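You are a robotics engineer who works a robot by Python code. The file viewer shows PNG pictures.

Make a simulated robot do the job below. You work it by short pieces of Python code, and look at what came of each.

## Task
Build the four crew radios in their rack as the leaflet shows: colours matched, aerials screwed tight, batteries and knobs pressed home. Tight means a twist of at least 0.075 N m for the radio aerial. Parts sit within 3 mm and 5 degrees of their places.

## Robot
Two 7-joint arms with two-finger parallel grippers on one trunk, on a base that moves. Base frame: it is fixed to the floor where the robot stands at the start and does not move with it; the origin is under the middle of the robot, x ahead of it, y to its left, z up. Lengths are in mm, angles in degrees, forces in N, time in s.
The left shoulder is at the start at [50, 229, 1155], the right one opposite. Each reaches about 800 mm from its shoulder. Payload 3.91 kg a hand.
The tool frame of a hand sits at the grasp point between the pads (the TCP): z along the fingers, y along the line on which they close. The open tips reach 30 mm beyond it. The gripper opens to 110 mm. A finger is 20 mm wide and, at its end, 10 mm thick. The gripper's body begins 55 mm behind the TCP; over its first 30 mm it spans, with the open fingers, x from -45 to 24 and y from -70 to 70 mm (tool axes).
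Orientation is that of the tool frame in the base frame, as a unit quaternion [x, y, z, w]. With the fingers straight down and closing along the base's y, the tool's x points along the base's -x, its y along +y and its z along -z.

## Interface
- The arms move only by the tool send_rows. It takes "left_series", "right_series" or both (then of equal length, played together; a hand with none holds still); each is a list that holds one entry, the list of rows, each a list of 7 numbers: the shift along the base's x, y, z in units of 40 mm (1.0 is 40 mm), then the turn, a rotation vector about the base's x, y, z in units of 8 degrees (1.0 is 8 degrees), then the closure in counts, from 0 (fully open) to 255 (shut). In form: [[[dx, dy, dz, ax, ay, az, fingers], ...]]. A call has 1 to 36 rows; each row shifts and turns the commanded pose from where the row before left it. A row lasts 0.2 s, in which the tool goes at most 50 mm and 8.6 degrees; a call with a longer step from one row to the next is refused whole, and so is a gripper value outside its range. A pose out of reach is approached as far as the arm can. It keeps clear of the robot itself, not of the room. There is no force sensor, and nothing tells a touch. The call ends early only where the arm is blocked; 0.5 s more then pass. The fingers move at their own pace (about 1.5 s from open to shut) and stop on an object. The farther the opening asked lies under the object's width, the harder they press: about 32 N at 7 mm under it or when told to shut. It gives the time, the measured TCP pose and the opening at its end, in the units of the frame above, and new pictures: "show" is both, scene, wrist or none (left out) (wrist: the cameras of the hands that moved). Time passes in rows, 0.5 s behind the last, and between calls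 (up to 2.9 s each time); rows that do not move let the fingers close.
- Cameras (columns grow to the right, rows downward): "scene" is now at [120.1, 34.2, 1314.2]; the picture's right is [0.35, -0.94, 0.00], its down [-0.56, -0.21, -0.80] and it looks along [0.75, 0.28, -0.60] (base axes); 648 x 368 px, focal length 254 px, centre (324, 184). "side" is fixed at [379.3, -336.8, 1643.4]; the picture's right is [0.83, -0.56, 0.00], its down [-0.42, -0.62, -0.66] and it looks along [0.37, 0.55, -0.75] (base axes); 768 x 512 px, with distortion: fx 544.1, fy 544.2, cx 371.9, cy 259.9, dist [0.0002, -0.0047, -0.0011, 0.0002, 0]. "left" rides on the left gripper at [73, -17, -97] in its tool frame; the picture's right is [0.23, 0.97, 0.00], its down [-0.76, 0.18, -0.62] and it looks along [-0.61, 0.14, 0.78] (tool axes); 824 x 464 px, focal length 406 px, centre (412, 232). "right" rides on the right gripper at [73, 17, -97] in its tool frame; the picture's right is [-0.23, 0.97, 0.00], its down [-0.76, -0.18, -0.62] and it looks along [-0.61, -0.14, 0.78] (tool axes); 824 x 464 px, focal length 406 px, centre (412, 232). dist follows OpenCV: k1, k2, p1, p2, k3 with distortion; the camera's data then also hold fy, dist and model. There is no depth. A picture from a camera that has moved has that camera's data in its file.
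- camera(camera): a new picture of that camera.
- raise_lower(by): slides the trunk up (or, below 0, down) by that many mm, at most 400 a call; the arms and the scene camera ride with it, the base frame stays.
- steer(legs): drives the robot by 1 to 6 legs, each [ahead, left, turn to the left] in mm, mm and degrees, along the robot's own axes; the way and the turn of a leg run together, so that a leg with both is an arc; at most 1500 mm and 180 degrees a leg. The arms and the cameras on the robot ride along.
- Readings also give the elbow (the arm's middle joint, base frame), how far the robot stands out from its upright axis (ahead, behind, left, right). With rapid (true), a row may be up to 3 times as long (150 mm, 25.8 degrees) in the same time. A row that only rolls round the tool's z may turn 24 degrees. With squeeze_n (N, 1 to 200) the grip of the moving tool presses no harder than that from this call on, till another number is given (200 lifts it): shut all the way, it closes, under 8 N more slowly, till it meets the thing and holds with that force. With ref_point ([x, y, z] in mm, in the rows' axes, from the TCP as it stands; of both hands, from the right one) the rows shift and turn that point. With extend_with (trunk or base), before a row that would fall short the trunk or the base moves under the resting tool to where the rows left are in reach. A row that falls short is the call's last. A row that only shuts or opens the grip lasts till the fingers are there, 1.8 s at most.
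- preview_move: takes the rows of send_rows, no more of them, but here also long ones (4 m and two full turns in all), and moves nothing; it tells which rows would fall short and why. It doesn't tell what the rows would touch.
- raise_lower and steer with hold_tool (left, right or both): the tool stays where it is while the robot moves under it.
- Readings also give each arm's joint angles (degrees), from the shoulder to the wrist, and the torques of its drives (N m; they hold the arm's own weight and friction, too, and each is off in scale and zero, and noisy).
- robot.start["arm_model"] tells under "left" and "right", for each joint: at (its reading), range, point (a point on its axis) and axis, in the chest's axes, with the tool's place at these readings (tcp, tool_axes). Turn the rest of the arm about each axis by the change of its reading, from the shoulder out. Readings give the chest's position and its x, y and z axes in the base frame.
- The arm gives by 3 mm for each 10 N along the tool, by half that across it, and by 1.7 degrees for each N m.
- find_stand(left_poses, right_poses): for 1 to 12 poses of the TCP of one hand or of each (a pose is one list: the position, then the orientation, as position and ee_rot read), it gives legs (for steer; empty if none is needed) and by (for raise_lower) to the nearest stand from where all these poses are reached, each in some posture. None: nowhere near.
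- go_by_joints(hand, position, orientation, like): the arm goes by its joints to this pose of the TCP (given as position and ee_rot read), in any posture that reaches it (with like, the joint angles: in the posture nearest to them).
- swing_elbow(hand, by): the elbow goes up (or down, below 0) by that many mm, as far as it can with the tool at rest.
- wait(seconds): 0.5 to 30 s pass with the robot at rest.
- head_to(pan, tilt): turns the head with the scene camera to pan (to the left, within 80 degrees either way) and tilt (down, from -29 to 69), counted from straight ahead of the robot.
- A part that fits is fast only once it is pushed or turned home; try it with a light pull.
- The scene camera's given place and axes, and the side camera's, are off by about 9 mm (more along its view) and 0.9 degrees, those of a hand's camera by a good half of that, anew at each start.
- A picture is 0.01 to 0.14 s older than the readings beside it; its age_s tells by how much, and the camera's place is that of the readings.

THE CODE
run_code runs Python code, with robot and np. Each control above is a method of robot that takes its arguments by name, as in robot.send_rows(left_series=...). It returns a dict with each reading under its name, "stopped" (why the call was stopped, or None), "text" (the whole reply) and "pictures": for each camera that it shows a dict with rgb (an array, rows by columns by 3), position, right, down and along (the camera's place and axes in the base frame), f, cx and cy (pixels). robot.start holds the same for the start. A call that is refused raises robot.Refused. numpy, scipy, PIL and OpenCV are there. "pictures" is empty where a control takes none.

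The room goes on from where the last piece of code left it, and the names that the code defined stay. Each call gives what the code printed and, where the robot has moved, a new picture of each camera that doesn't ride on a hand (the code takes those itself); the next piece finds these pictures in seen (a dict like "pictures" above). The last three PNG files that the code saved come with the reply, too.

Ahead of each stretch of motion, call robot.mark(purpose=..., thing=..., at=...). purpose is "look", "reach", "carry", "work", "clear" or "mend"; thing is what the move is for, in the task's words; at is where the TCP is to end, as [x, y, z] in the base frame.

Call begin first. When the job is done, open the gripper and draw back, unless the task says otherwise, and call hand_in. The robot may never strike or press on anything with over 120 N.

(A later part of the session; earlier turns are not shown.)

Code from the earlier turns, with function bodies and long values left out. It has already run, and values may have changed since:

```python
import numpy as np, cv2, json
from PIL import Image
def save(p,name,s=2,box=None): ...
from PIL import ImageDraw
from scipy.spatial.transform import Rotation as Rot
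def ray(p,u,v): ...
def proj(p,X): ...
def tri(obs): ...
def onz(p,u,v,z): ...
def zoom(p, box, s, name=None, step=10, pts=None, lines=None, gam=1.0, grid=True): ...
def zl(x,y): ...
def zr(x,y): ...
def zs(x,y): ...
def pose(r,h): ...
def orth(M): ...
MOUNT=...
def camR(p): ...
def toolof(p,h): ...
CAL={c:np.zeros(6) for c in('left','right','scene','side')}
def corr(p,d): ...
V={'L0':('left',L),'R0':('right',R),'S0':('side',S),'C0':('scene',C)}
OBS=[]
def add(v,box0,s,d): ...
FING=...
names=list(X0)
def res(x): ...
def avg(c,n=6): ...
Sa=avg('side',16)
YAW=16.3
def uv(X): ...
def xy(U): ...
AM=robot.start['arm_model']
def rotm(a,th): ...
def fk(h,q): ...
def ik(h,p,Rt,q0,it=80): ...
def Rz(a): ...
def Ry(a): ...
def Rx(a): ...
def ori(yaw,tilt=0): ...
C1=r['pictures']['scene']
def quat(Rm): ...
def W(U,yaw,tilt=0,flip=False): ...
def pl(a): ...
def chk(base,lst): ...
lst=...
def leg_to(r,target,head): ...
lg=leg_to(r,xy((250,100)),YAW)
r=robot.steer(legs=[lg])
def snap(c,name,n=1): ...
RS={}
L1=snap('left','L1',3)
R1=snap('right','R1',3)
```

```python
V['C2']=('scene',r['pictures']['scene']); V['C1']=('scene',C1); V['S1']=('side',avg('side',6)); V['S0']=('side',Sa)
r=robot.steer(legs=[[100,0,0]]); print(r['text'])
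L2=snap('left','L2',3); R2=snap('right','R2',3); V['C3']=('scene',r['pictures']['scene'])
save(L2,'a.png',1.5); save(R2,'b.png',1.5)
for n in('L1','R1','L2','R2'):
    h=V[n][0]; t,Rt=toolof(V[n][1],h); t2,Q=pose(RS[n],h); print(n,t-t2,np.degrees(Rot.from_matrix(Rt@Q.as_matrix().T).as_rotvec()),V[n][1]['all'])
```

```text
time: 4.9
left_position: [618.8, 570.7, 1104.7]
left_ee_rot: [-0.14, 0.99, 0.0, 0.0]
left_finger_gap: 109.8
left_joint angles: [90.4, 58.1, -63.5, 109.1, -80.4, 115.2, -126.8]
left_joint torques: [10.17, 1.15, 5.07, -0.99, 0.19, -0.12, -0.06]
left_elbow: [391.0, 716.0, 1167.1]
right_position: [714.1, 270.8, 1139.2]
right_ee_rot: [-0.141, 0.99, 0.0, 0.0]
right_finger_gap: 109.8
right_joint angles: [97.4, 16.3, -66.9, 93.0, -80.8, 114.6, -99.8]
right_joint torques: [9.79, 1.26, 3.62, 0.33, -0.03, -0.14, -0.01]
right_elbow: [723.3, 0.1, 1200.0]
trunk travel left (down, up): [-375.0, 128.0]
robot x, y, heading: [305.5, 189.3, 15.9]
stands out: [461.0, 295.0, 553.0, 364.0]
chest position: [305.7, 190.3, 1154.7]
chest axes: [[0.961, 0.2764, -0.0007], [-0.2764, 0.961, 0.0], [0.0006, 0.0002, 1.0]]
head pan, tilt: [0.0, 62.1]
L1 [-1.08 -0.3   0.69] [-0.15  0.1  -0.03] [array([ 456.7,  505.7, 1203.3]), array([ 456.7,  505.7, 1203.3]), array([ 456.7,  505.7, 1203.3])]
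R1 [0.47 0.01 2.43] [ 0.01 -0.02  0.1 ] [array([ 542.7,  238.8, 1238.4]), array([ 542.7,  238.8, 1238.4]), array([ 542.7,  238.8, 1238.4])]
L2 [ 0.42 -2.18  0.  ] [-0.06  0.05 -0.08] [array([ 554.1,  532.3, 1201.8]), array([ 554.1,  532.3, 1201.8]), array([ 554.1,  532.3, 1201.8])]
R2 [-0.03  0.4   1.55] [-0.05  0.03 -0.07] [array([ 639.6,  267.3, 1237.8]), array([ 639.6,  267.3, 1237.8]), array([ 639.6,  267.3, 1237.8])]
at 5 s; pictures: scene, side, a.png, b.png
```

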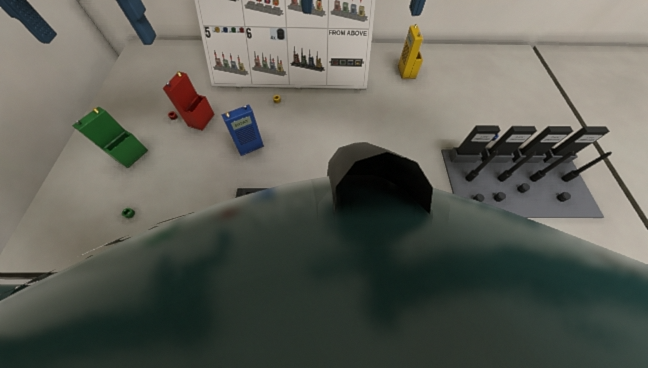

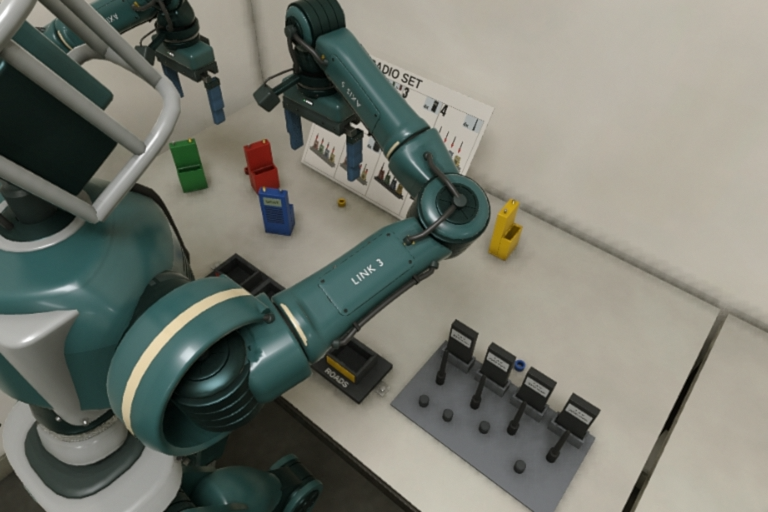

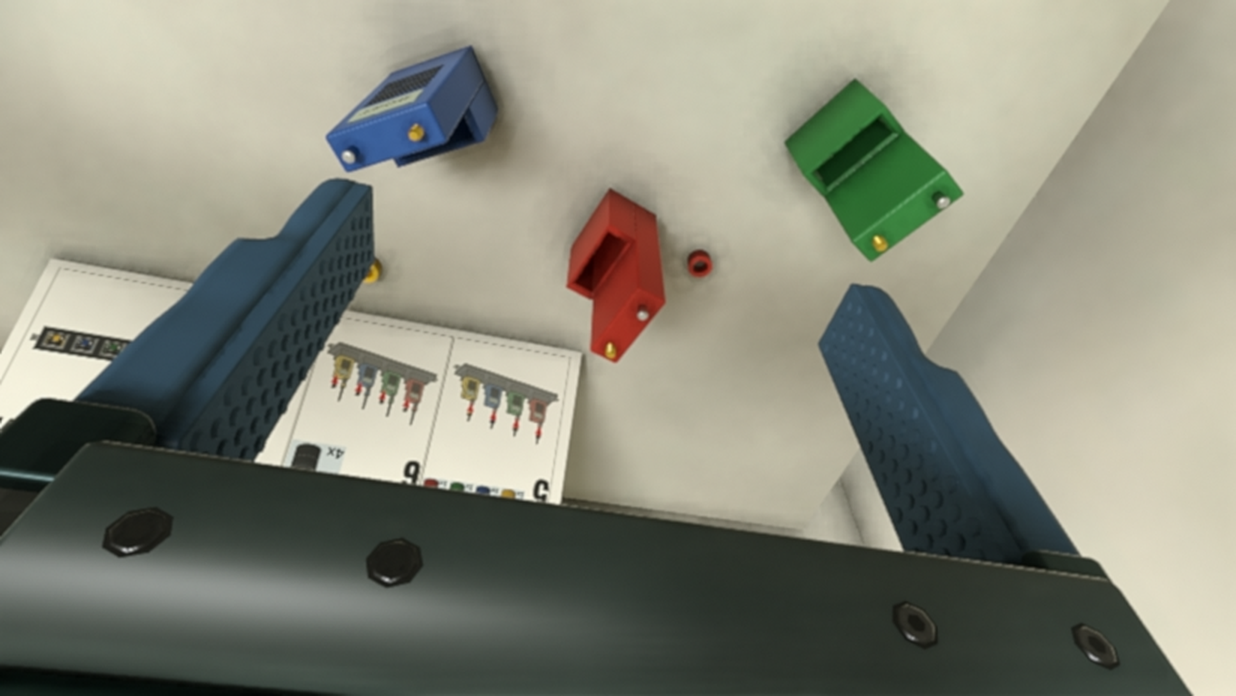

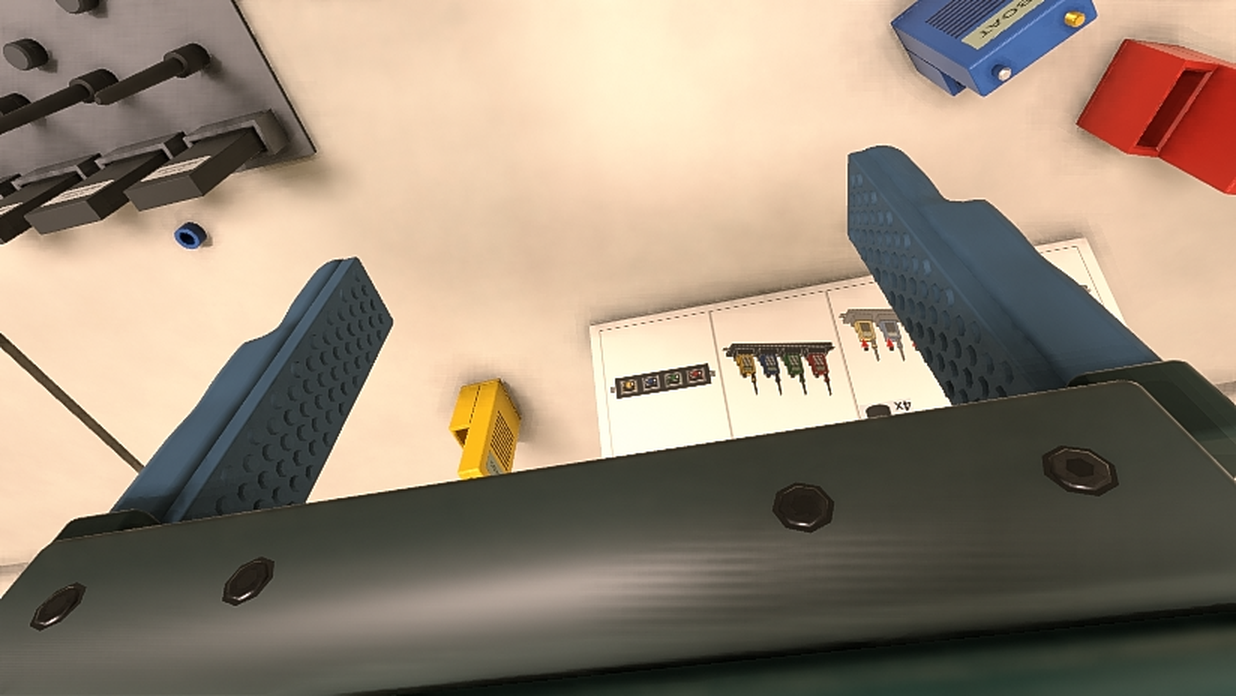

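```python
Image.fromarray(R2['rgb']).crop((385,180,620,310)).rotate(180).resize((1410,780),Image.LANCZOS).save('a.png')
Image.fromarray(L2['rgb']).crop((170,200,400,340)).rotate(180).resize((1380,840),Image.LANCZOS).save('b.png')
zoom(L2,(205,15,660,255),3.4,'c.png',gam=0.8)
```

```text
at 5 s; pictures: a.png, b.png, c.png
```

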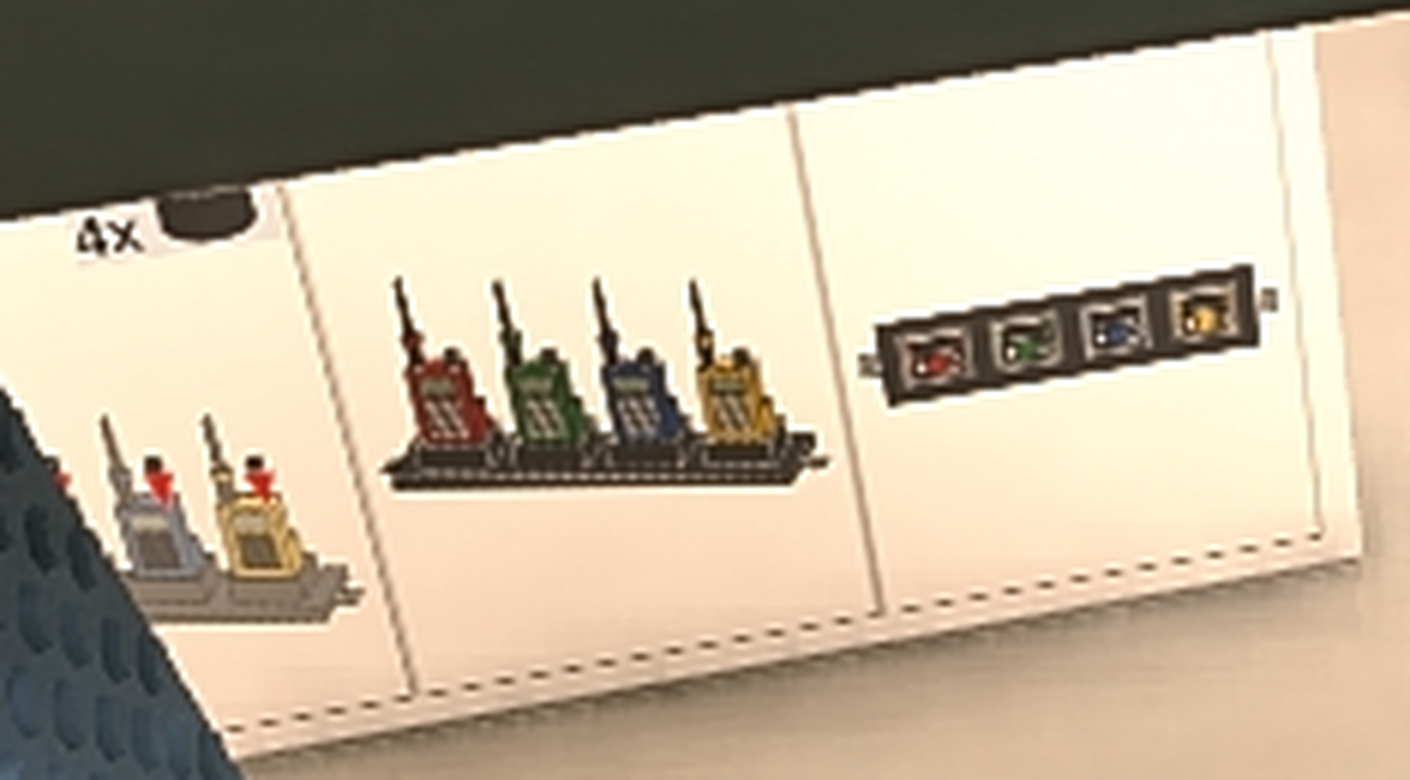

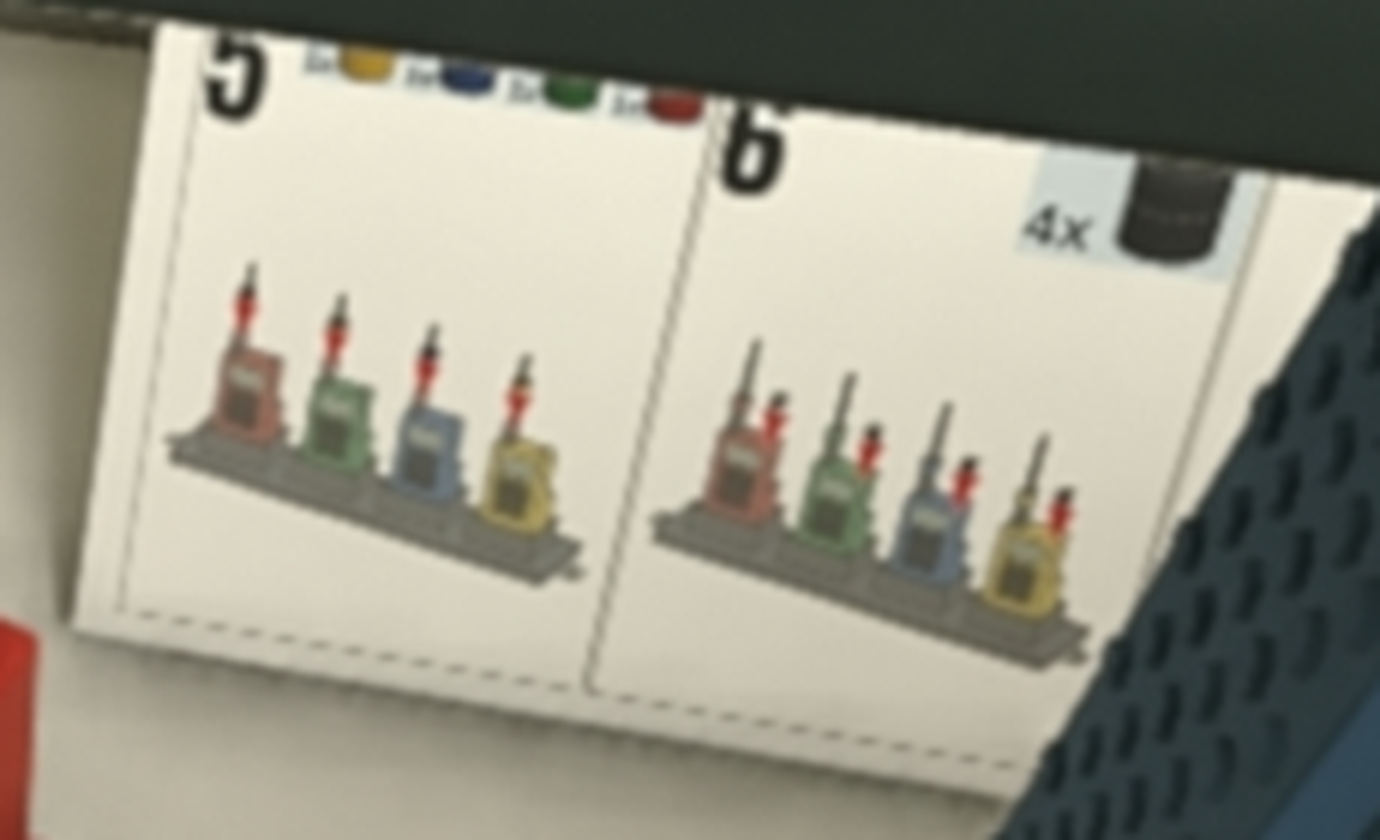

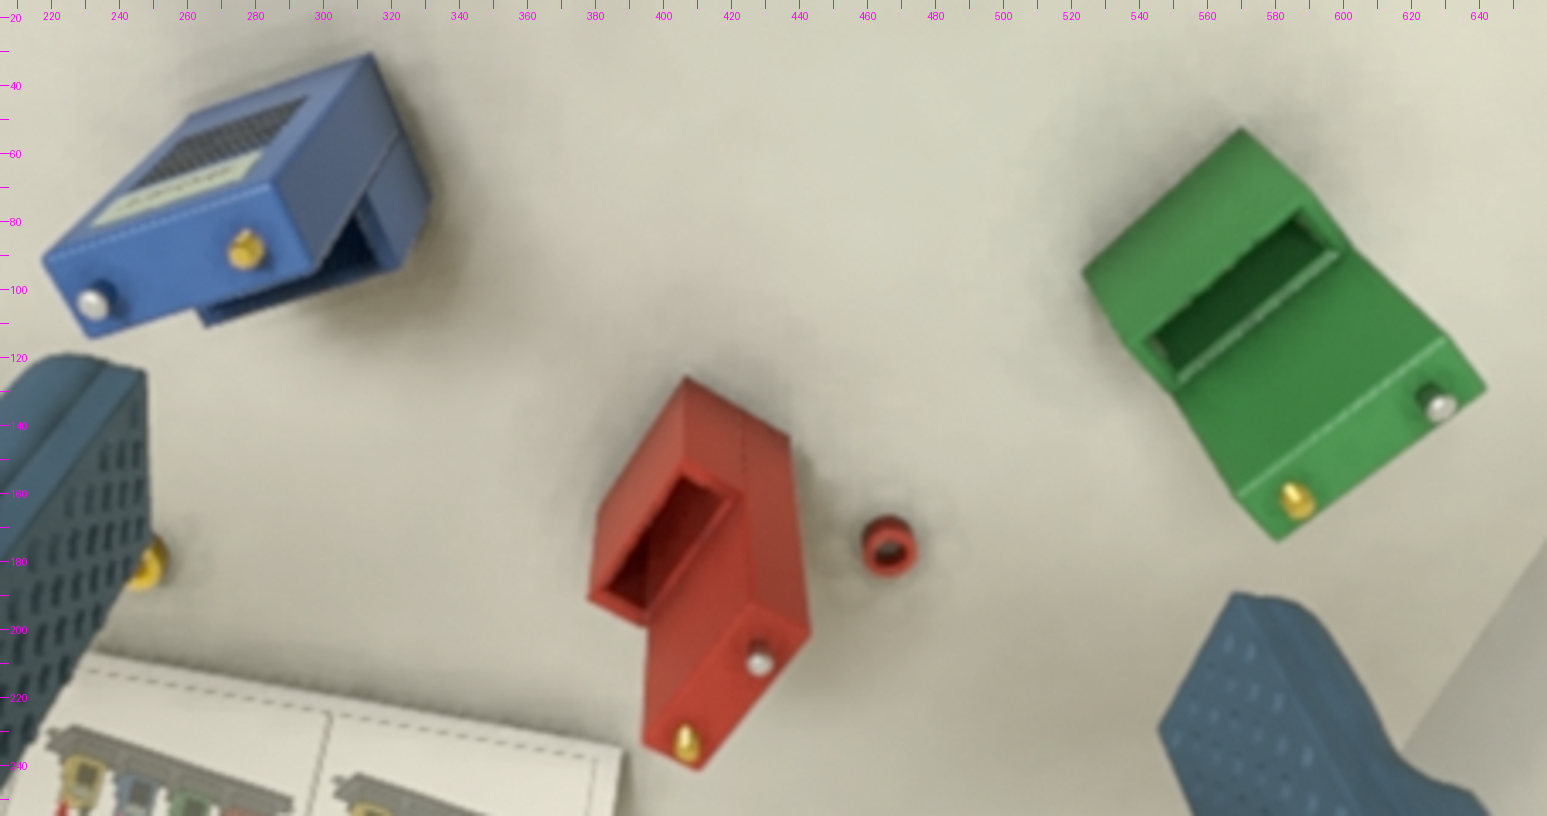

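```python
src='''
import numpy as np, cv2
from scipy.ndimage import map_coordinates, gaussian_filter
PAR={};PRI={};OBJ={};GR={};VT={}
def setp(n,v,s): PAR[n]=np.array(v,float).ravel(); PRI[n]=(PAR[n].copy(),np.broadcast_to(np.array(s,float),PAR[n].shape).copy())
def boxe(x0,x1,y0,y1,z0,z1):
    E=[]
    for z in(z0,z1):
        c=[(x0,y0,z),(x1,y0,z),(x1,y1,z),(x0,y1,z)]; E+=[(c[i],c[(i+1)%4]) for i in range(4)]
    E+=[((x,y,z0),(x,y,z1)) for x in(x0,x1) for y in(y0,y1)]
    return E
def geo(tp,d):
    # -> segments, cylinders (x,y,r0,r1,z0,z1), boxes
    if tp=='radio':
        W,D,T,H,Hp,xa,ya,ra,ha,xk,yk,rk,hk=d; a=-D/2; b=a+T; c=D/2; w=W/2
        E=[]
        for y in(-w,w):
            pr=[(a,y,0),(c,y,0),(c,y,Hp),(b,y,Hp),(b,y,H),(a,y,H)]; E+=[(pr[i],pr[(i+1)%6]) for i in range(6)]
        E+=[((x,-w,z),(x,w,z)) for x,z in[(a,0),(c,0),(c,Hp),(b,H),(a,H)]]
        return E,[(xa,ya,ra,ra,H,H+ha),(xk,yk,rk,rk,H,H+hk)],[(a,b,-w,w,0,H),(b,c,-w,w,0,Hp)]
    if tp=='rack':
        pit,W,D,H,x0,x1,Lh,hp=d; E=boxe(x0,x1,-Lh,Lh,0,hp); B=[(x0,x1,-Lh,Lh,0,hp)]
        for k in(-1.5,-.5,.5,1.5):
            b=(-D/2,D/2,k*pit-W/2,k*pit+W/2,hp,H); E+=boxe(*b)[4:]; B.append(b)
        return E,[],B
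    if tp=='bat':
        W,T,H=d; b=(-T/2,T/2,-W/2,W/2,0,H); return boxe(*b),[],[b]
    if tp=='aer':
        rb,hb,r0,r1,H=d; return [],[(0,0,rb,rb,0,hb),(0,0,r0,r1,hb,H)],[]
    if tp in('knob','ring'):
        r_,h=d; return [],[(0,0,r_,r_,0,h)],[]
    if tp=='mat':
        a,b=d; return boxe(-a/2,a/2,-b/2,b/2,-1,0)[4:8],[],[]
def rv(v):
    th=np.linalg.norm(v)
    return np.eye(3) if th<1e-12 else rotm(np.asarray(v)/th,np.radians(th))
def vpose(v,Pm=None):
    Pm=Pm or PAR; t,Rt=VT[v]; d=Pm['dv_'+v]; return t+d[:3],rv(d[3:])@Rt
def vcam(v,Pm=None):
    Pm=Pm or PAR; c,p=V[v]; t,Rt=vpose(v,Pm)
    if c in MOUNT: t=t+Rt@MOUNT[c][0]; Rt=Rt@MOUNT[c][1]
    d=Pm['cal_'+c]; q=dict(p); q['position']=t+Rt@d[:3]; q['right'],q['down'],q['along']=(Rt@rv(d[3:6])).T
    return q
def opose(o,v=None,Pm=None):
    Pm=Pm or PAR; ob=OBJ[o]; q=Pm['o_'+o]; Rm=rv([q[4],q[5],0])@Rz(q[3]); t=q[:3].copy()
    par=ob.get('on')
    if par=='table': t[2]+=Pm['ztab'][0]
    elif par=='tool':
        tt,Rt=vpose(v,Pm); Rt=Rt@ob['R0']; return tt+Rt@t,Rt@Rm
    elif par: 
        tt,Rt=opose(par,v,Pm); return tt+Rt@t,Rt@Rm
    return t,Rm
def okeys(o):
    par=OBJ[o].get('on'); k=['o_'+o]
    if par=='table': k.append('ztab')
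    elif par and par!='tool': k+=okeys(par)
    return k
def addobj(o,tp,q,s,on='table',R0=None): OBJ[o]=dict(tp=tp,on=on,R0=R0); setp('o_'+o,q,s)
def hidden(X,cpos,v,objs,eps=0.6):
    hid=np.zeros(len(X),bool)
    for o in objs:
        t,Rm=opose(o,v); E,Cy,B=geo(OBJ[o]['tp'],PAR['d_'+OBJ[o]['tp']])
        Xl=(X-t)@Rm; cl=(cpos-t)@Rm; dd=cl-Xl; dd[np.abs(dd)<1e-9]=1e-9
        for b in B:
            lo=np.array(b[0::2])+eps*.3; hi=np.array(b[1::2])-eps*.3
            t1=(lo-Xl)/dd;t2=(hi-Xl)/dd; tn=np.minimum(t1,t2).max(1); tf=np.maximum(t1,t2).min(1)
            hid|=(tf>np.maximum(tn,0))&(tn<1)
        for x,y,r0,r1,z0,z1 in Cy:
            r_=min(r0,r1)-0.2; px=Xl[:,0]-x;py=Xl[:,1]-y; A=dd[:,0]**2+dd[:,1]**2; Bq=px*dd[:,0]+py*dd[:,1]; Cq=px*px+py*py-r_*r_
            di=Bq*Bq-A*Cq; ok=di>0; sq=np.sqrt(np.maximum(di,0)); ta=(-Bq-sq)/A; tb=(-Bq+sq)/A
            u1=(z0+.2-Xl[:,2])/dd[:,2];u2=(z1-.2-Xl[:,2])/dd[:,2]
            tn=np.maximum(ta,np.minimum(u1,u2)); tf=np.minimum(tb,np.maximum(u1,u2)); hid|=ok&(tf>np.maximum(tn,0))&(tn<1)
    c=V[v][0]
    if c in MOUNT:
        t,Rm=vpose(v); g=GAP.get(v,110)/2; Xl=(X-t)@Rm; cl=(cpos-t)@Rm; dd=cl-Xl; dd[np.abs(dd)<1e-9]=1e-9
        for b in[(-11,11,g+.3,g+12,-10,31),(-11,11,-g-12,-g-.3,-10,31),(-13,13,g+.3,g+19,-60,5),(-13,13,-g-19,-g-.3,-60,5),(-45,25,-75,75,-90,-53)]:
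            lo=np.array(b[0::2]);hi=np.array(b[1::2]); t1=(lo-Xl)/dd;t2=(hi-Xl)/dd; tn=np.minimum(t1,t2).max(1); tf=np.maximum(t1,t2).min(1)
            hid|=(tf>np.maximum(tn,0))&(tn<1)
    return hid
GAP={}
def samples(tp,d,cl,spec=None,pxmm=1.):
    E,Cy,B=geo(tp,d); new=spec is None
    if new:
        spec=[]
        for i,(a,b) in enumerate(E):
            n=int(np.clip(np.linalg.norm(np.subtract(a,b))*pxmm/4,2,30)); spec+=[(0,i,t,0) for t in(np.arange(n)+1)/(n+1)]
        for i,(x,y,r0,r1,z0,z1) in enumerate(Cy):
            a0=np.arctan2(cl[1]-y,cl[0]-x); da=np.arccos(min(1,r0/np.hypot(cl[1]-y,cl[0]-x)))
            n=int(np.clip((z1-z0)*pxmm/4,2,20))
            for s in(-1,1): spec+=[(1,i,t,a0+s*da) for t in(np.arange(n)+1)/(n+1)]
            n=int(np.clip(6.28*r0*pxmm/3,8,32))
            for e in(0,1): spec+=[(2,i,e,a) for a in np.arange(n)*2*np.pi/n]
    Pt=[];Tn=[]
    for k,i,t,a in spec:
        if k==0: A,Bb=np.array(E[i][0],float),np.array(E[i][1],float); Pt.append(A+t*(Bb-A)); Tn.append(Bb-A)
        else:
            x,y,r0,r1,z0,z1=Cy[i]; r_=r0+t*(r1-r0); Pt.append((x+r_*np.cos(a),y+r_*np.sin(a),z0+t*(z1-z0)))
            Tn.append((0,0,1) if k==1 else(-np.sin(a),np.cos(a),0))
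    Tn=np.array(Tn,float); return np.array(Pt,float),Tn/np.linalg.norm(Tn,axis=1)[:,None],spec
def vis(v,o,occ=(),filt=None):
    cam=vcam(v); t,Rm=opose(o,v); tp=OBJ[o]['tp']; d=PAR['d_'+tp]; cl=(cam['position']-t)@Rm
    Pt,Tn,spec=samples(tp,d,cl,pxmm=cam['f']/np.linalg.norm(cl-[0,0,30]))
    X=Pt@Rm.T+t; ok=((X-cam['position'])@cam['along'])>20; uv_=proj(cam,X); tn=proj(cam,X+0.1*Tn@Rm.T)-uv_; n=np.c_[-tn[:,1],tn[:,0]]/np.linalg.norm(tn,axis=1)[:,None]
    h,w=cam['rgb'].shape[:2]; ok&=~hidden(X,cam['position'],v,[o]+[q for q in occ if q!=o])&(uv_[:,0]>3)&(uv_[:,0]<w-3)&(uv_[:,1]>3)&(uv_[:,1]<h-3)
    if filt: ok&=filt(Pt,uv_,np.array(spec))
    return Pt[ok],uv_[ok],n[ok],[s for s,k in zip(spec,ok) if k],cl
def meas(v,o,rng=3,occ=(),filt=None,thr=4,sig=0.4):
    Pt,uv_,n,spec,cl=vis(v,o,occ,filt); GR.pop((v,o),None)
    if len(Pt)<3: return 0
    im=V[v][1]['rgb'].astype(np.float32); s=np.arange(-rng-1.5,rng+1.51,0.25); tg=np.c_[n[:,1],-n[:,0]]; prof=0
    for k in(-1,0,1):
        q=uv_[:,None,:]+s[None,:,None]*n[:,None,:]+k*tg[:,None,:]*0.8-0.5
        prof=prof+np.stack([map_coordinates(im[...,c],[q[...,1],q[...,0]],order=1,mode='nearest') for c in range(3)],-1)/3
    g=np.linalg.norm(gaussian_filter(prof,(0,2.2,0),order=(0,1,0),mode='nearest'),axis=2)*4
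    pk=(g[:,1:-1]>=g[:,:-2])&(g[:,1:-1]>g[:,2:])&(np.abs(s[1:-1])<=rng)[None]
    sc=np.where(pk,g[:,1:-1]*np.exp(-0.5*(s[1:-1]/(0.7*rng))**2),0); j=sc.argmax(1)+1; I=np.arange(len(j)); gm=g[I,j]
    den=g[I,j-1]-2*gm+g[I,j+1]; off=s[j]+0.25*np.clip(0.5*(g[I,j-1]-g[I,j+1])/np.where(den==0,-1,den),-1,1)
    ok=(sc.max(1)>0)&(gm>thr)
    if ok.sum()<3: return 0
    spec=[q for q,k in zip(spec,ok) if k]; tp=OBJ[o]['tp']; d=PAR['d_'+tp].copy(); P0_=Pt[ok]
    Jd=np.stack([samples(tp,d+np.eye(len(d))[i],cl,spec)[0]-P0_ for i in range(len(d))],-1)
    ids=[(k,i,(t if k==2 else (a if k==1 else 0))) for k,i,t,a in spec]; cnt=np.array([ids.count(q) for q in ids])
    w=1/(sig*np.sqrt(np.maximum(1,cnt/3))*np.sqrt(1+(15/gm[ok])**2))
    GR[(v,o)]=dict(v=v,o=o,P=P0_,Jd=Jd,d0=d,n=n[ok],m=(uv_+off[:,None]*n)[ok],w=w)
    return ok.sum()
def addpts(v,o,fn,uvs,sig=0.7,tag='p'):
    tp=OBJ[o]['tp']; d=PAR['d_'+tp].copy(); P0_=np.array(fn(d),float); Jd=np.stack([np.array(fn(d+np.eye(len(d))[i]))-P0_ for i in range(len(d))],-1); k=len(P0_)
    GR[(v,o,tag)]=dict(v=v,o=o,P=np.r_[P0_,P0_],Jd=np.r_[Jd,Jd],d0=d,n=np.repeat(np.eye(2),k,0),m=np.r_[uvs,uvs],w=np.ones(2*k)/sig)
def gres(g,Pm):
    if 'fn' in g: return g['fn'](Pm)
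    t,Rm=opose(g['o'],g['v'],Pm); X=(g['P']+g['Jd']@(Pm['d_'+OBJ[g['o']]['tp']]-g['d0']))@Rm.T+t
    return ((proj(vcam(g['v'],Pm),X)-g['m'])*g['n']).sum(1)*g['w']
def gkeys(g):
    if 'fn' in g: return g['keys']
    return ['cal_'+V[g['v']][0],'dv_'+g['v'],'d_'+OBJ[g['o']]['tp']]+okeys(g['o'])
COV={}
def solve(groups=None,free=None,it=4,c=1.5):
    G=[GR[k] for k in(groups if groups is not None else GR) if k in GR]
    keys=sorted({k for g in G for k in gkeys(g)}); 
    if free is not None: keys=[k for k in keys if k in free]
    ix={};n=0
    for k in keys: ix[k]=np.arange(n,n+len(PAR[k])); n+=len(PAR[k])
    for _ in range(it):
        Hs=np.zeros((n,n));b=np.zeros(n)
        for k in keys:
            m,s=PRI[k]; Hs[ix[k],ix[k]]+=1/s**2; b[ix[k]]+=(PAR[k]-m)/s**2
        for g in G:
            r0=gres(g,PAR); J=[];I=[]
            for k in gkeys(g):
                if k not in ix: continue
                for i in range(len(PAR[k])):
                    if PRI[k][1][i]<2e-3: continue
                    old=PAR[k][i]; PAR[k][i]+=1e-3; J.append((gres(g,PAR)-r0)/1e-3); PAR[k][i]=old; I.append(ix[k][i])
            if not I: continue
            J=np.array(J).T; w=1/(1+(r0/c)**2) if not g.get('nr') else np.ones(len(r0)); Hs[np.ix_(I,I)]+=J.T@(J*w[:,None]); b[I]+=J.T@(w*r0)
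        Cv=np.linalg.inv(Hs); dx=-Cv@b
        for k in keys: PAR[k]+=dx[ix[k]]; COV[k]=np.sqrt(np.diag(Cv)[ix[k]])
def show(v,objs,name=None,s=None,occ=(),pad=18,gam=0.8,box=None,size=(1400,900),marks=True):
    U=[vis(v,o,list(occ)+list(objs))[1] for o in objs]; U=np.concatenate(U); h,w=V[v][1]['rgb'].shape[:2]
    if box is None: box=(int(max(0,U[:,0].min()-pad)),int(max(0,U[:,1].min()-pad)),int(min(w,U[:,0].max()+pad)),int(min(h,U[:,1].max()+pad)))
    s=s or min(size[0]/(box[2]-box[0]),size[1]/(box[3]-box[1]),10)
    im=zoom(V[v][1],box,s,gam=gam); d=ImageDraw.Draw(im)
    if marks:
        for u,vv in U: x=(u-box[0])*s;y=(vv-box[1])*s; d.ellipse([x-1.2,y-1.2,x+1.2,y+1.2],fill=(0,255,255))
    if name: im.save(name)
    return im
def tile(ims,name,cols=2):
    w=max(i.width for i in ims);h=max(i.height for i in ims); rows=-(-len(ims)//cols); T=Image.new('RGB',(w*cols,h*rows))
    for k,i in enumerate(ims): T.paste(i,(k%cols*w,k//cols*h))
    T.save(name)
def rep(*ks):
    for k in ks: print(k,PAR[k].round(2),'+-',COV.get(k,np.zeros(1)).round(2))
'''
open('fit.py','w').write(src); exec(src)
for c in CAL: setp('cal_'+c,np.zeros(6),(3,3,4,.3,.3,.3) if c in MOUNT else (5,5,8,.5,.5,.5)); PAR['cal_'+c][:]=CAL[c]
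RS['L0']=RS['R0']=robot.start
def regview(v):
    c,p=V[v]
    if c in MOUNT:
        t,Rt=toolof(p,c); t2,Q=pose(RS[v],c); dR=Rot.from_matrix(Q.as_matrix()@Rt.T).as_rotvec()
        VT[v]=((t+t2)/2,Rot.from_rotvec(dR/2).as_matrix()@Rt); setp('dv_'+v,np.zeros(6),(.55,.55,.55,.06,.06,.06)); GAP[v]=RS[v][c+'_finger_gap']
    else:
        VT[v]=(np.array(p['position'],float),camR(p)); setp('dv_'+v,np.zeros(6),(1,1,1,.1,.1,.1) if c=='scene' else 1e-3)
for v in V: regview(v)
setp('ztab',[775],20)
setp('d_radio',[57,44,22,118,62,-11,18,3,9,-11,-18,3,8],5); setp('d_rack',[100,74,57,42,-57,38,212,10],5); setp('d_bat',[45,14,100],5); setp('d_aer',[7,25,4,3,100],4); setp('d_knob',[8,15],3); setp('d_ring',[9,10],3); setp('d_mat',[172,303],10)
FL=(30,30,1e-3,15,1e-3,1e-3); FC=(30,30,1e-3,1e-3,1e-3,1e-3)
addobj('rack','rack',[612.8,250.8,0,16.3,0,0],FL)
addobj('B0','radio',[717,497,0,46,0,0],FL); addobj('G0','radio',[612,745,0,255,0,0],FL); addobj('R0','radio',[770,648,0,265,0,0],FL); addobj('Y0','radio',[1088,160,0,-68,0,0],FL)
def rpt(names):
    def fn(d):
        W,D,T,H,Hp=d[:5]; out=[]
        for n in names:
            y=W/2 if n[2]=='L' else -W/2
            out.append({'tF':(-D/2,y,H),'tB':(-D/2+T,y,H),'bF':(-D/2,y,0),'bB':(D/2,y,0),'pB':(D/2,y,Hp)}[n[:2]])
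        return out
    return fn
def rp(v,o,b0,s,**k): addpts(v,o,rpt(list(k)),np.array(list(k.values()))/s+b0)
rp('L2','B0',(205,15),3.4,tFL=(273,183),tFR=(41,258),tBL=(313,275),tBR=(91,340),bFL=(372,52),bFR=(190,117),pBL=(400,270),pBR=(207,328),bBL=(433,197))
rp('L2','R0',(205,15),3.4,tBR=(753,600),tFR=(812,635),tBL=(641,745),tFL=(699,771),bBR=(686,375),bFR=(790,437),pBL=(587,599),pBR=(686,459))
rp('L2','G0',(205,15),3.4,tBR=(1444,336),tFR=(1488,387),tBL=(1237,497),tFL=(1277,543),bBR=(1241,127),bBL=(1081,272))
rp('L0','G0',(440,130),3.8,bBR=(1022,396),bBL=(890,499),tFR=(1333,685),tBL=(1120,770))
rp('L0','B0',(440,130),3.8,bFL=(306,500),bFR=(168,559),tBL=(406,783),tBR=(243,842))
rp('S0','G0',(140,125),6.5,bBR=(284,441),bBL=(441,407),tFR=(190,120),tFL=(354,88))
rp('S0','B0',(140,125),6.5,bFL=(815,698),bFR=(979,719),tBR=(957,426))
rp('S0','R0',(140,125),6.5,bBL=(908,403),tFR=(673,139),tFL=(826,91))
rp('R2','Y0',(0,0),1.5,bFR=(500,378),bBR=(461,387),pBR=(449,430),bFL=(522,418))
rp('R2','R0',(0,0),1.5,bBR=(1126,39),bBL=(1076,123))
rp('C0','Y0',(350,110),7,bFR=(137,320),bBR=(208,320))
def kpt(names):
    def fn(d):
        pit,W,D,H,x0,x1,Lh,hp=d
        return [((x0,Lh if n[2]=='L' else -Lh,0) if n[0]=='p' else (D/2*(1 if n[1]=='B' else -1),{'r':1.5,'g':.5,'b':-.5,'y':-1.5}[n[0]]*pit+W/2*(1 if n[2]=='L' else -1),H)) for n in names]
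    return fn
for v in('L0','R0','S0','C0'):
    ob=[o for o in OBS if o[0]==v and o[1][0] in 'rgbyp' and o[1][1:3] in('FL','FR','BL','BR')]
    addpts(v,'rack',kpt([o[1] for o in ob]),np.array([o[2:] for o in ob]))
setp('fing',[9.3,30],[1,0.7])
def fingfn(v,h):
    F=[f for f in FING if f[0]==v]
    def fn(Pm):
        t,Rt=vpose(v,Pm); w,z=Pm['fing']; X=np.array([t+Rt@[f[1]*w,f[2]*55,z] for f in F]); return ((proj(vcam(v,Pm),X)-[f[3:] for f in F])/1.2).ravel()
    return dict(fn=fn,keys=['cal_'+h,'fing'])
GR['fL']=fingfn('L0','left'); GR['fR']=fingfn('R0','right')
import time; t0=time.time(); solve(it=5,c=30); solve(it=4); print(time.time()-t0)
rep('cal_left','cal_right','ztab','d_radio','d_rack','o_rack','o_B0','o_G0','o_R0','o_Y0','fing')
show('L1',['B0','G0','R0'],'a.png'); show('R1',['rack','B0','R0'],'b.png')
```

```text
1.1268253326416016
cal_left [ 0.46 -3.11  3.43 -0.09 -0.11  0.24] +- [0.41 0.59 0.79 0.13 0.11 0.1 ]
cal_right [ 4.53  2.68  7.46  0.08  0.1  -0.42] +- [0.47 0.65 0.76 0.16 0.14 0.11]
ztab [778.55] +- [1.6]
d_radio [ 56.66  40.9   19.45 114.72  58.19 -11.    18.     3.     9.   -11.   -18.     3.     8.  ] +- [0.28 0.35 0.34 0.62 0.85 5.   5.   5.   5.   5.   5.   5.   5.  ]
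d_rack [100.08  73.15  56.84  41.71 -49.19  38.   209.68  10.  ] +- [0.32 0.36 0.4  1.12 0.9  5.   0.73 5.  ]
o_rack [610.74 249.81   0.    16.34   0.     0.  ] +- [1.1  0.67 0.   0.13 0.   0.  ]
o_B0 [712.51 492.51   0.    45.82   0.     0.  ] +- [1.   0.78 0.   0.36 0.   0.  ]
o_G0 [608.1  735.25   0.   256.08   0.     0.  ] +- [0.92 1.14 0.   0.5  0.   0.  ]
o_R0 [748.17 637.62   0.   266.3    0.     0.  ] +- [1.08 0.97 0.   0.46 0.   0.  ]
o_Y0 [1085.69  167.61    0.    -69.64    0.      0.  ] +- [2.53 1.52 0.   1.24 0.   0.  ]
fing [ 9.3  29.73] +- [0.21 0.67]
at 5 s; pictures: a.png, b.png
```

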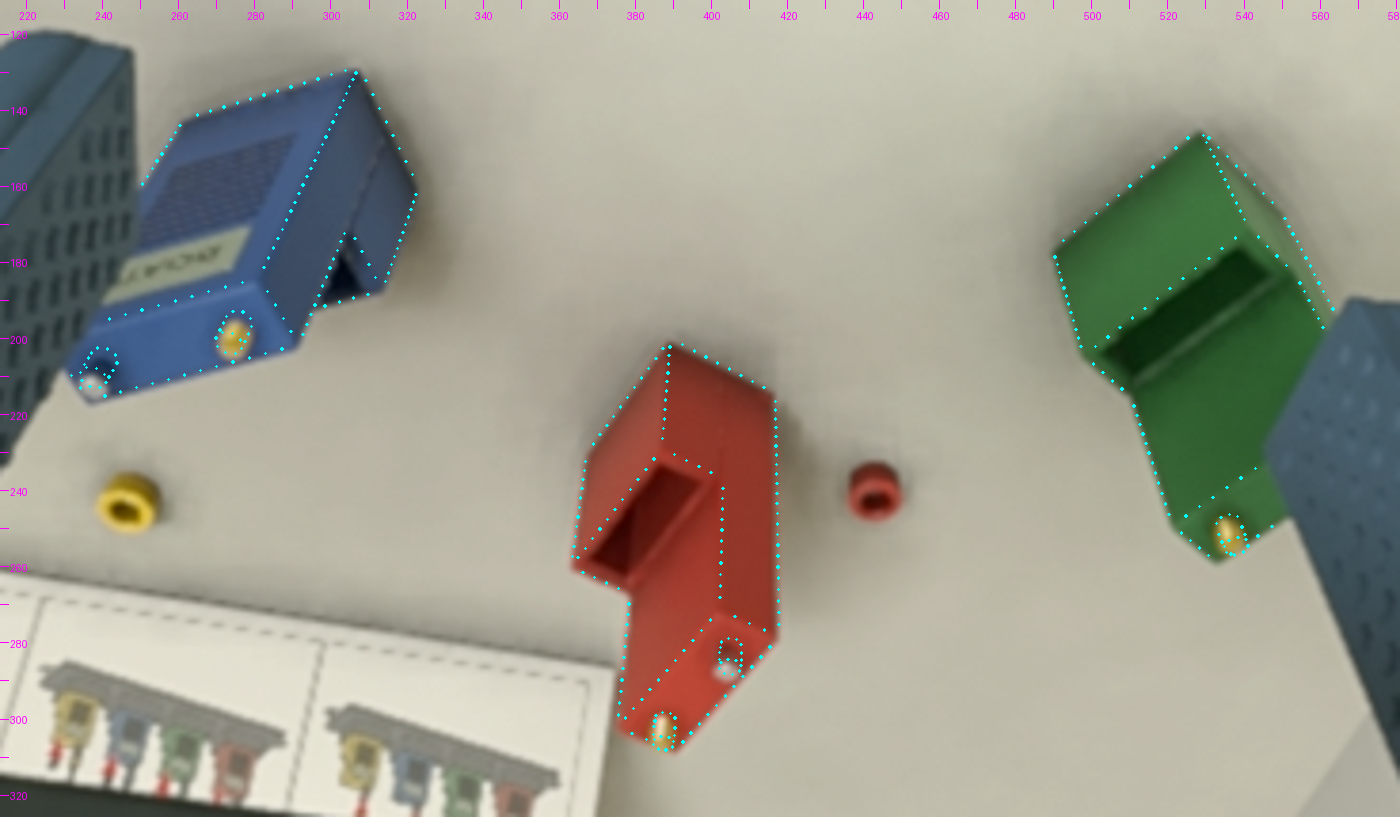

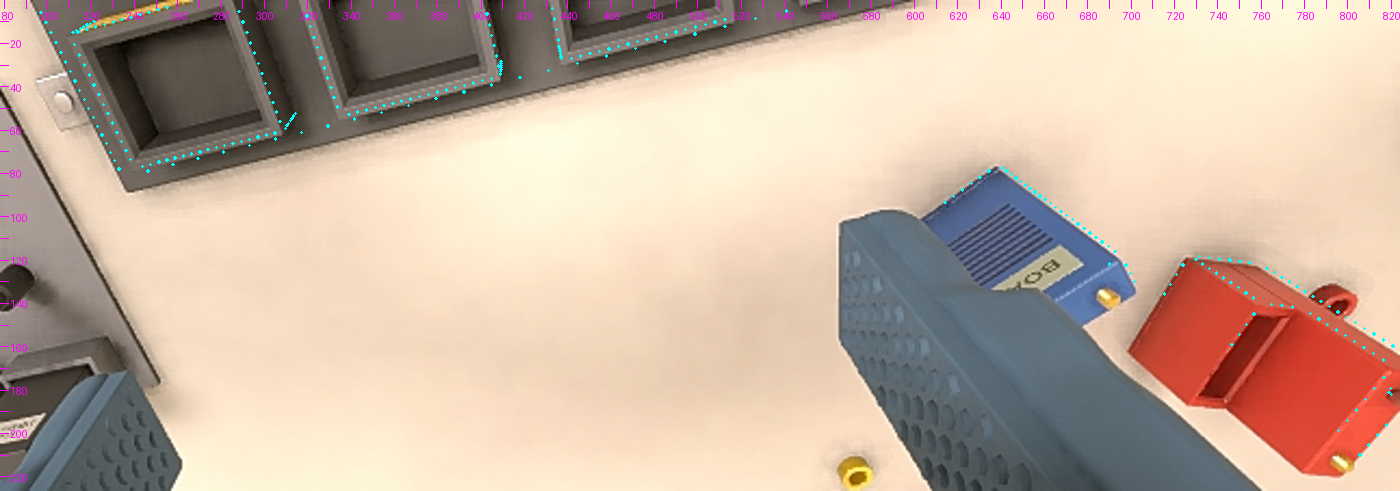

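```python
PAR['d_rack'][5]=49; PRI['d_rack'][0][5]=49; PAR['d_radio'][8]=10;PAR['d_radio'][12]=10
RAD=['B0','G0','R0','Y0']
plan={'L0':['rack','B0','G0','R0'],'L1':['rack','B0','G0','R0'],'L2':['B0','G0','R0'],'R0':['rack'],'R1':['rack','B0','R0'],'R2':['B0','R0','Y0'],'S0':['B0','G0','R0','Y0'],'C0':['rack','B0','G0','Y0'],'C1':['rack','B0','R0'],'C2':RAD,'C3':RAD}
for rng in(3,2,1.5):
    for v,os_ in plan.items():
        for o in os_: meas(v,o,rng,occ=RAD)
    meas('S0','rack',rng,filt=lambda Pt,u,s:u[:,0]>266)
    solve(it=3)
rep('cal_left','cal_right','cal_side','cal_scene','ztab','d_radio','d_rack','o_rack','o_B0','o_G0','o_R0','o_Y0','fing')
for v in V: print(v,PAR['dv_'+v].round(2),end=' ')
# tray parts
cv={v:vcam(v) for v in V}
PT={n:tri([(cv[v],u,w) for v,m,u,w in OBS if m==n])[0] for n in names}
addobj('mat','mat',[*(PT['mFR'][:2]+PT['mBL'][:2])/2,2,16.3,0,0],(10,10,1,5,1e-3,1e-3))
setp('zmat',[2],1)
for i in(1,2,3,4):
    addobj(f'k{i}','knob',[*PT[f'k{i}'][:2],2,0,0,0],(9,9,.3,1e-3,1e-3,1e-3)); addobj(f'a{i}','aer',[*PT[f'a{i}s'][:2],2,0,0,0],(9,9,.3,1e-3,1e-3,1e-3))
    addobj(f'b{i}','bat',[*(PT[f'b{i}BL'][:2]+xy((-7,-22.5))),8,16.3,0,0],(9,9,.3,5,1e-3,1e-3))
    print(PT[f'k{i}'],PT[f'a{i}s'],PT[f'b{i}BL'])
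PAR['d_aer'][4]=103
for n in 'GRY': addobj('r'+n,'ring',[*PT['ring'+n][:2],0,0,0,0],FC)
addobj('rB','ring',[*tri([(cv['S0'],519.8,365.5),(cv['R2'],190/1.5,235/1.5)])[0][:2],0,0,0,0],FC)
TR=[f'{c}{i}' for c in 'kab' for i in(1,2,3,4)]
show('R1',TR+['mat'],'a.png',gam=0.6); show('S0',TR+['mat','rB'],'b.png',gam=0.6); show('R2',TR+['mat','rB'],'c.png',gam=0.6)
```

```text
cal_left [ 0.27 -3.06  2.86 -0.15 -0.09  0.32] +- [0.31 0.5  0.72 0.06 0.06 0.06]
cal_right [ 4.38  2.65  7.4   0.07  0.15 -0.34] +- [0.28 0.51 0.69 0.07 0.06 0.06]
cal_side [ 6.61 -5.18  2.59  0.18  0.48 -0.33] +- [1.34 1.72 1.38 0.09 0.07 0.06]
cal_scene [-8.89 -1.71 11.86  0.56  0.84 -0.49] +- [0.83 0.97 0.97 0.08 0.07 0.07]
ztab [778.31] +- [1.01]
d_radio [ 57.28  40.6   19.92 116.16  59.86  -9.93  18.06   2.6    7.59 -10.   -17.89   2.7    8.23] +- [0.1  0.11 0.09 0.2  0.17 0.09 0.08 0.05 0.15 0.09 0.08 0.05 0.15]
d_rack [100.33  73.89  58.01  42.43 -49.5   44.82 210.2   11.62] +- [0.13 0.13 0.14 0.3  0.22 0.2  0.28 0.31]
o_rack [611.38 249.88   0.    16.27   0.     0.  ] +- [0.48 0.34 0.   0.07 0.   0.  ]
o_B0 [712.86 492.21   0.    45.8    0.     0.  ] +- [0.54 0.44 0.   0.14 0.   0.  ]
o_G0 [608.78 736.02   0.   255.84   0.     0.  ] +- [0.6  0.68 0.   0.18 0.   0.  ]
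o_R0 [749.13 638.07   0.   266.87   0.     0.  ] +- [0.65 0.59 0.   0.15 0.   0.  ]
o_Y0 [1084.84  167.25    0.    -70.45    0.      0.  ] +- [1.03 0.71 0.   0.28 0.   0.  ]
fing [ 9.34 29.6 ] +- [0.21 0.66]
L0 [-0.03  0.27 -0.13 -0.06  0.02  0.01] R0 [ 0.1  -0.35 -0.06 -0.05 -0.01  0.01] S0 [0. 0. 0. 0. 0. 0.] C0 [-0.43 -0.51 -0.27  0.02  0.01 -0.02] L1 [-0.15 -0.16 -0.17  0.02  0.03 -0.03] R1 [-0.43 -0.05  0.06  0.01  0.04  0.09] C2 [ 0.19  0.15  0.09 -0.02 -0.01  0.02] C1 [-0.   -0.02  0.25 -0.01 -0.01  0.04] S1 [0. 0. 0. 0. 0. 0.] L2 [ 0.47 -0.21  0.77  0.05 -0.04 -0.  ] R2 [-0.08  0.38 -0.38  0.03 -0.01 -0.1 ] C3 [ 0.37  0.74 -0.47 -0.01 -0.01 -0.03] [715.52 -27.02 790.83] [766.11  -9.93 805.46] [817.08  27.89 887.12]
[732.65 -70.23 790.65] [786.02 -79.33 806.28] [836.65 -41.97 888.07]
[ 769.34 -120.51  790.85] [ 804.88 -148.34  807.93] [ 857.32 -110.78  887.15]
[ 771.07 -201.16  791.43] [ 825.98 -217.57  805.59] [ 877.85 -179.87  886.41]
at 5 s; pictures: a.png, b.png, c.png
```

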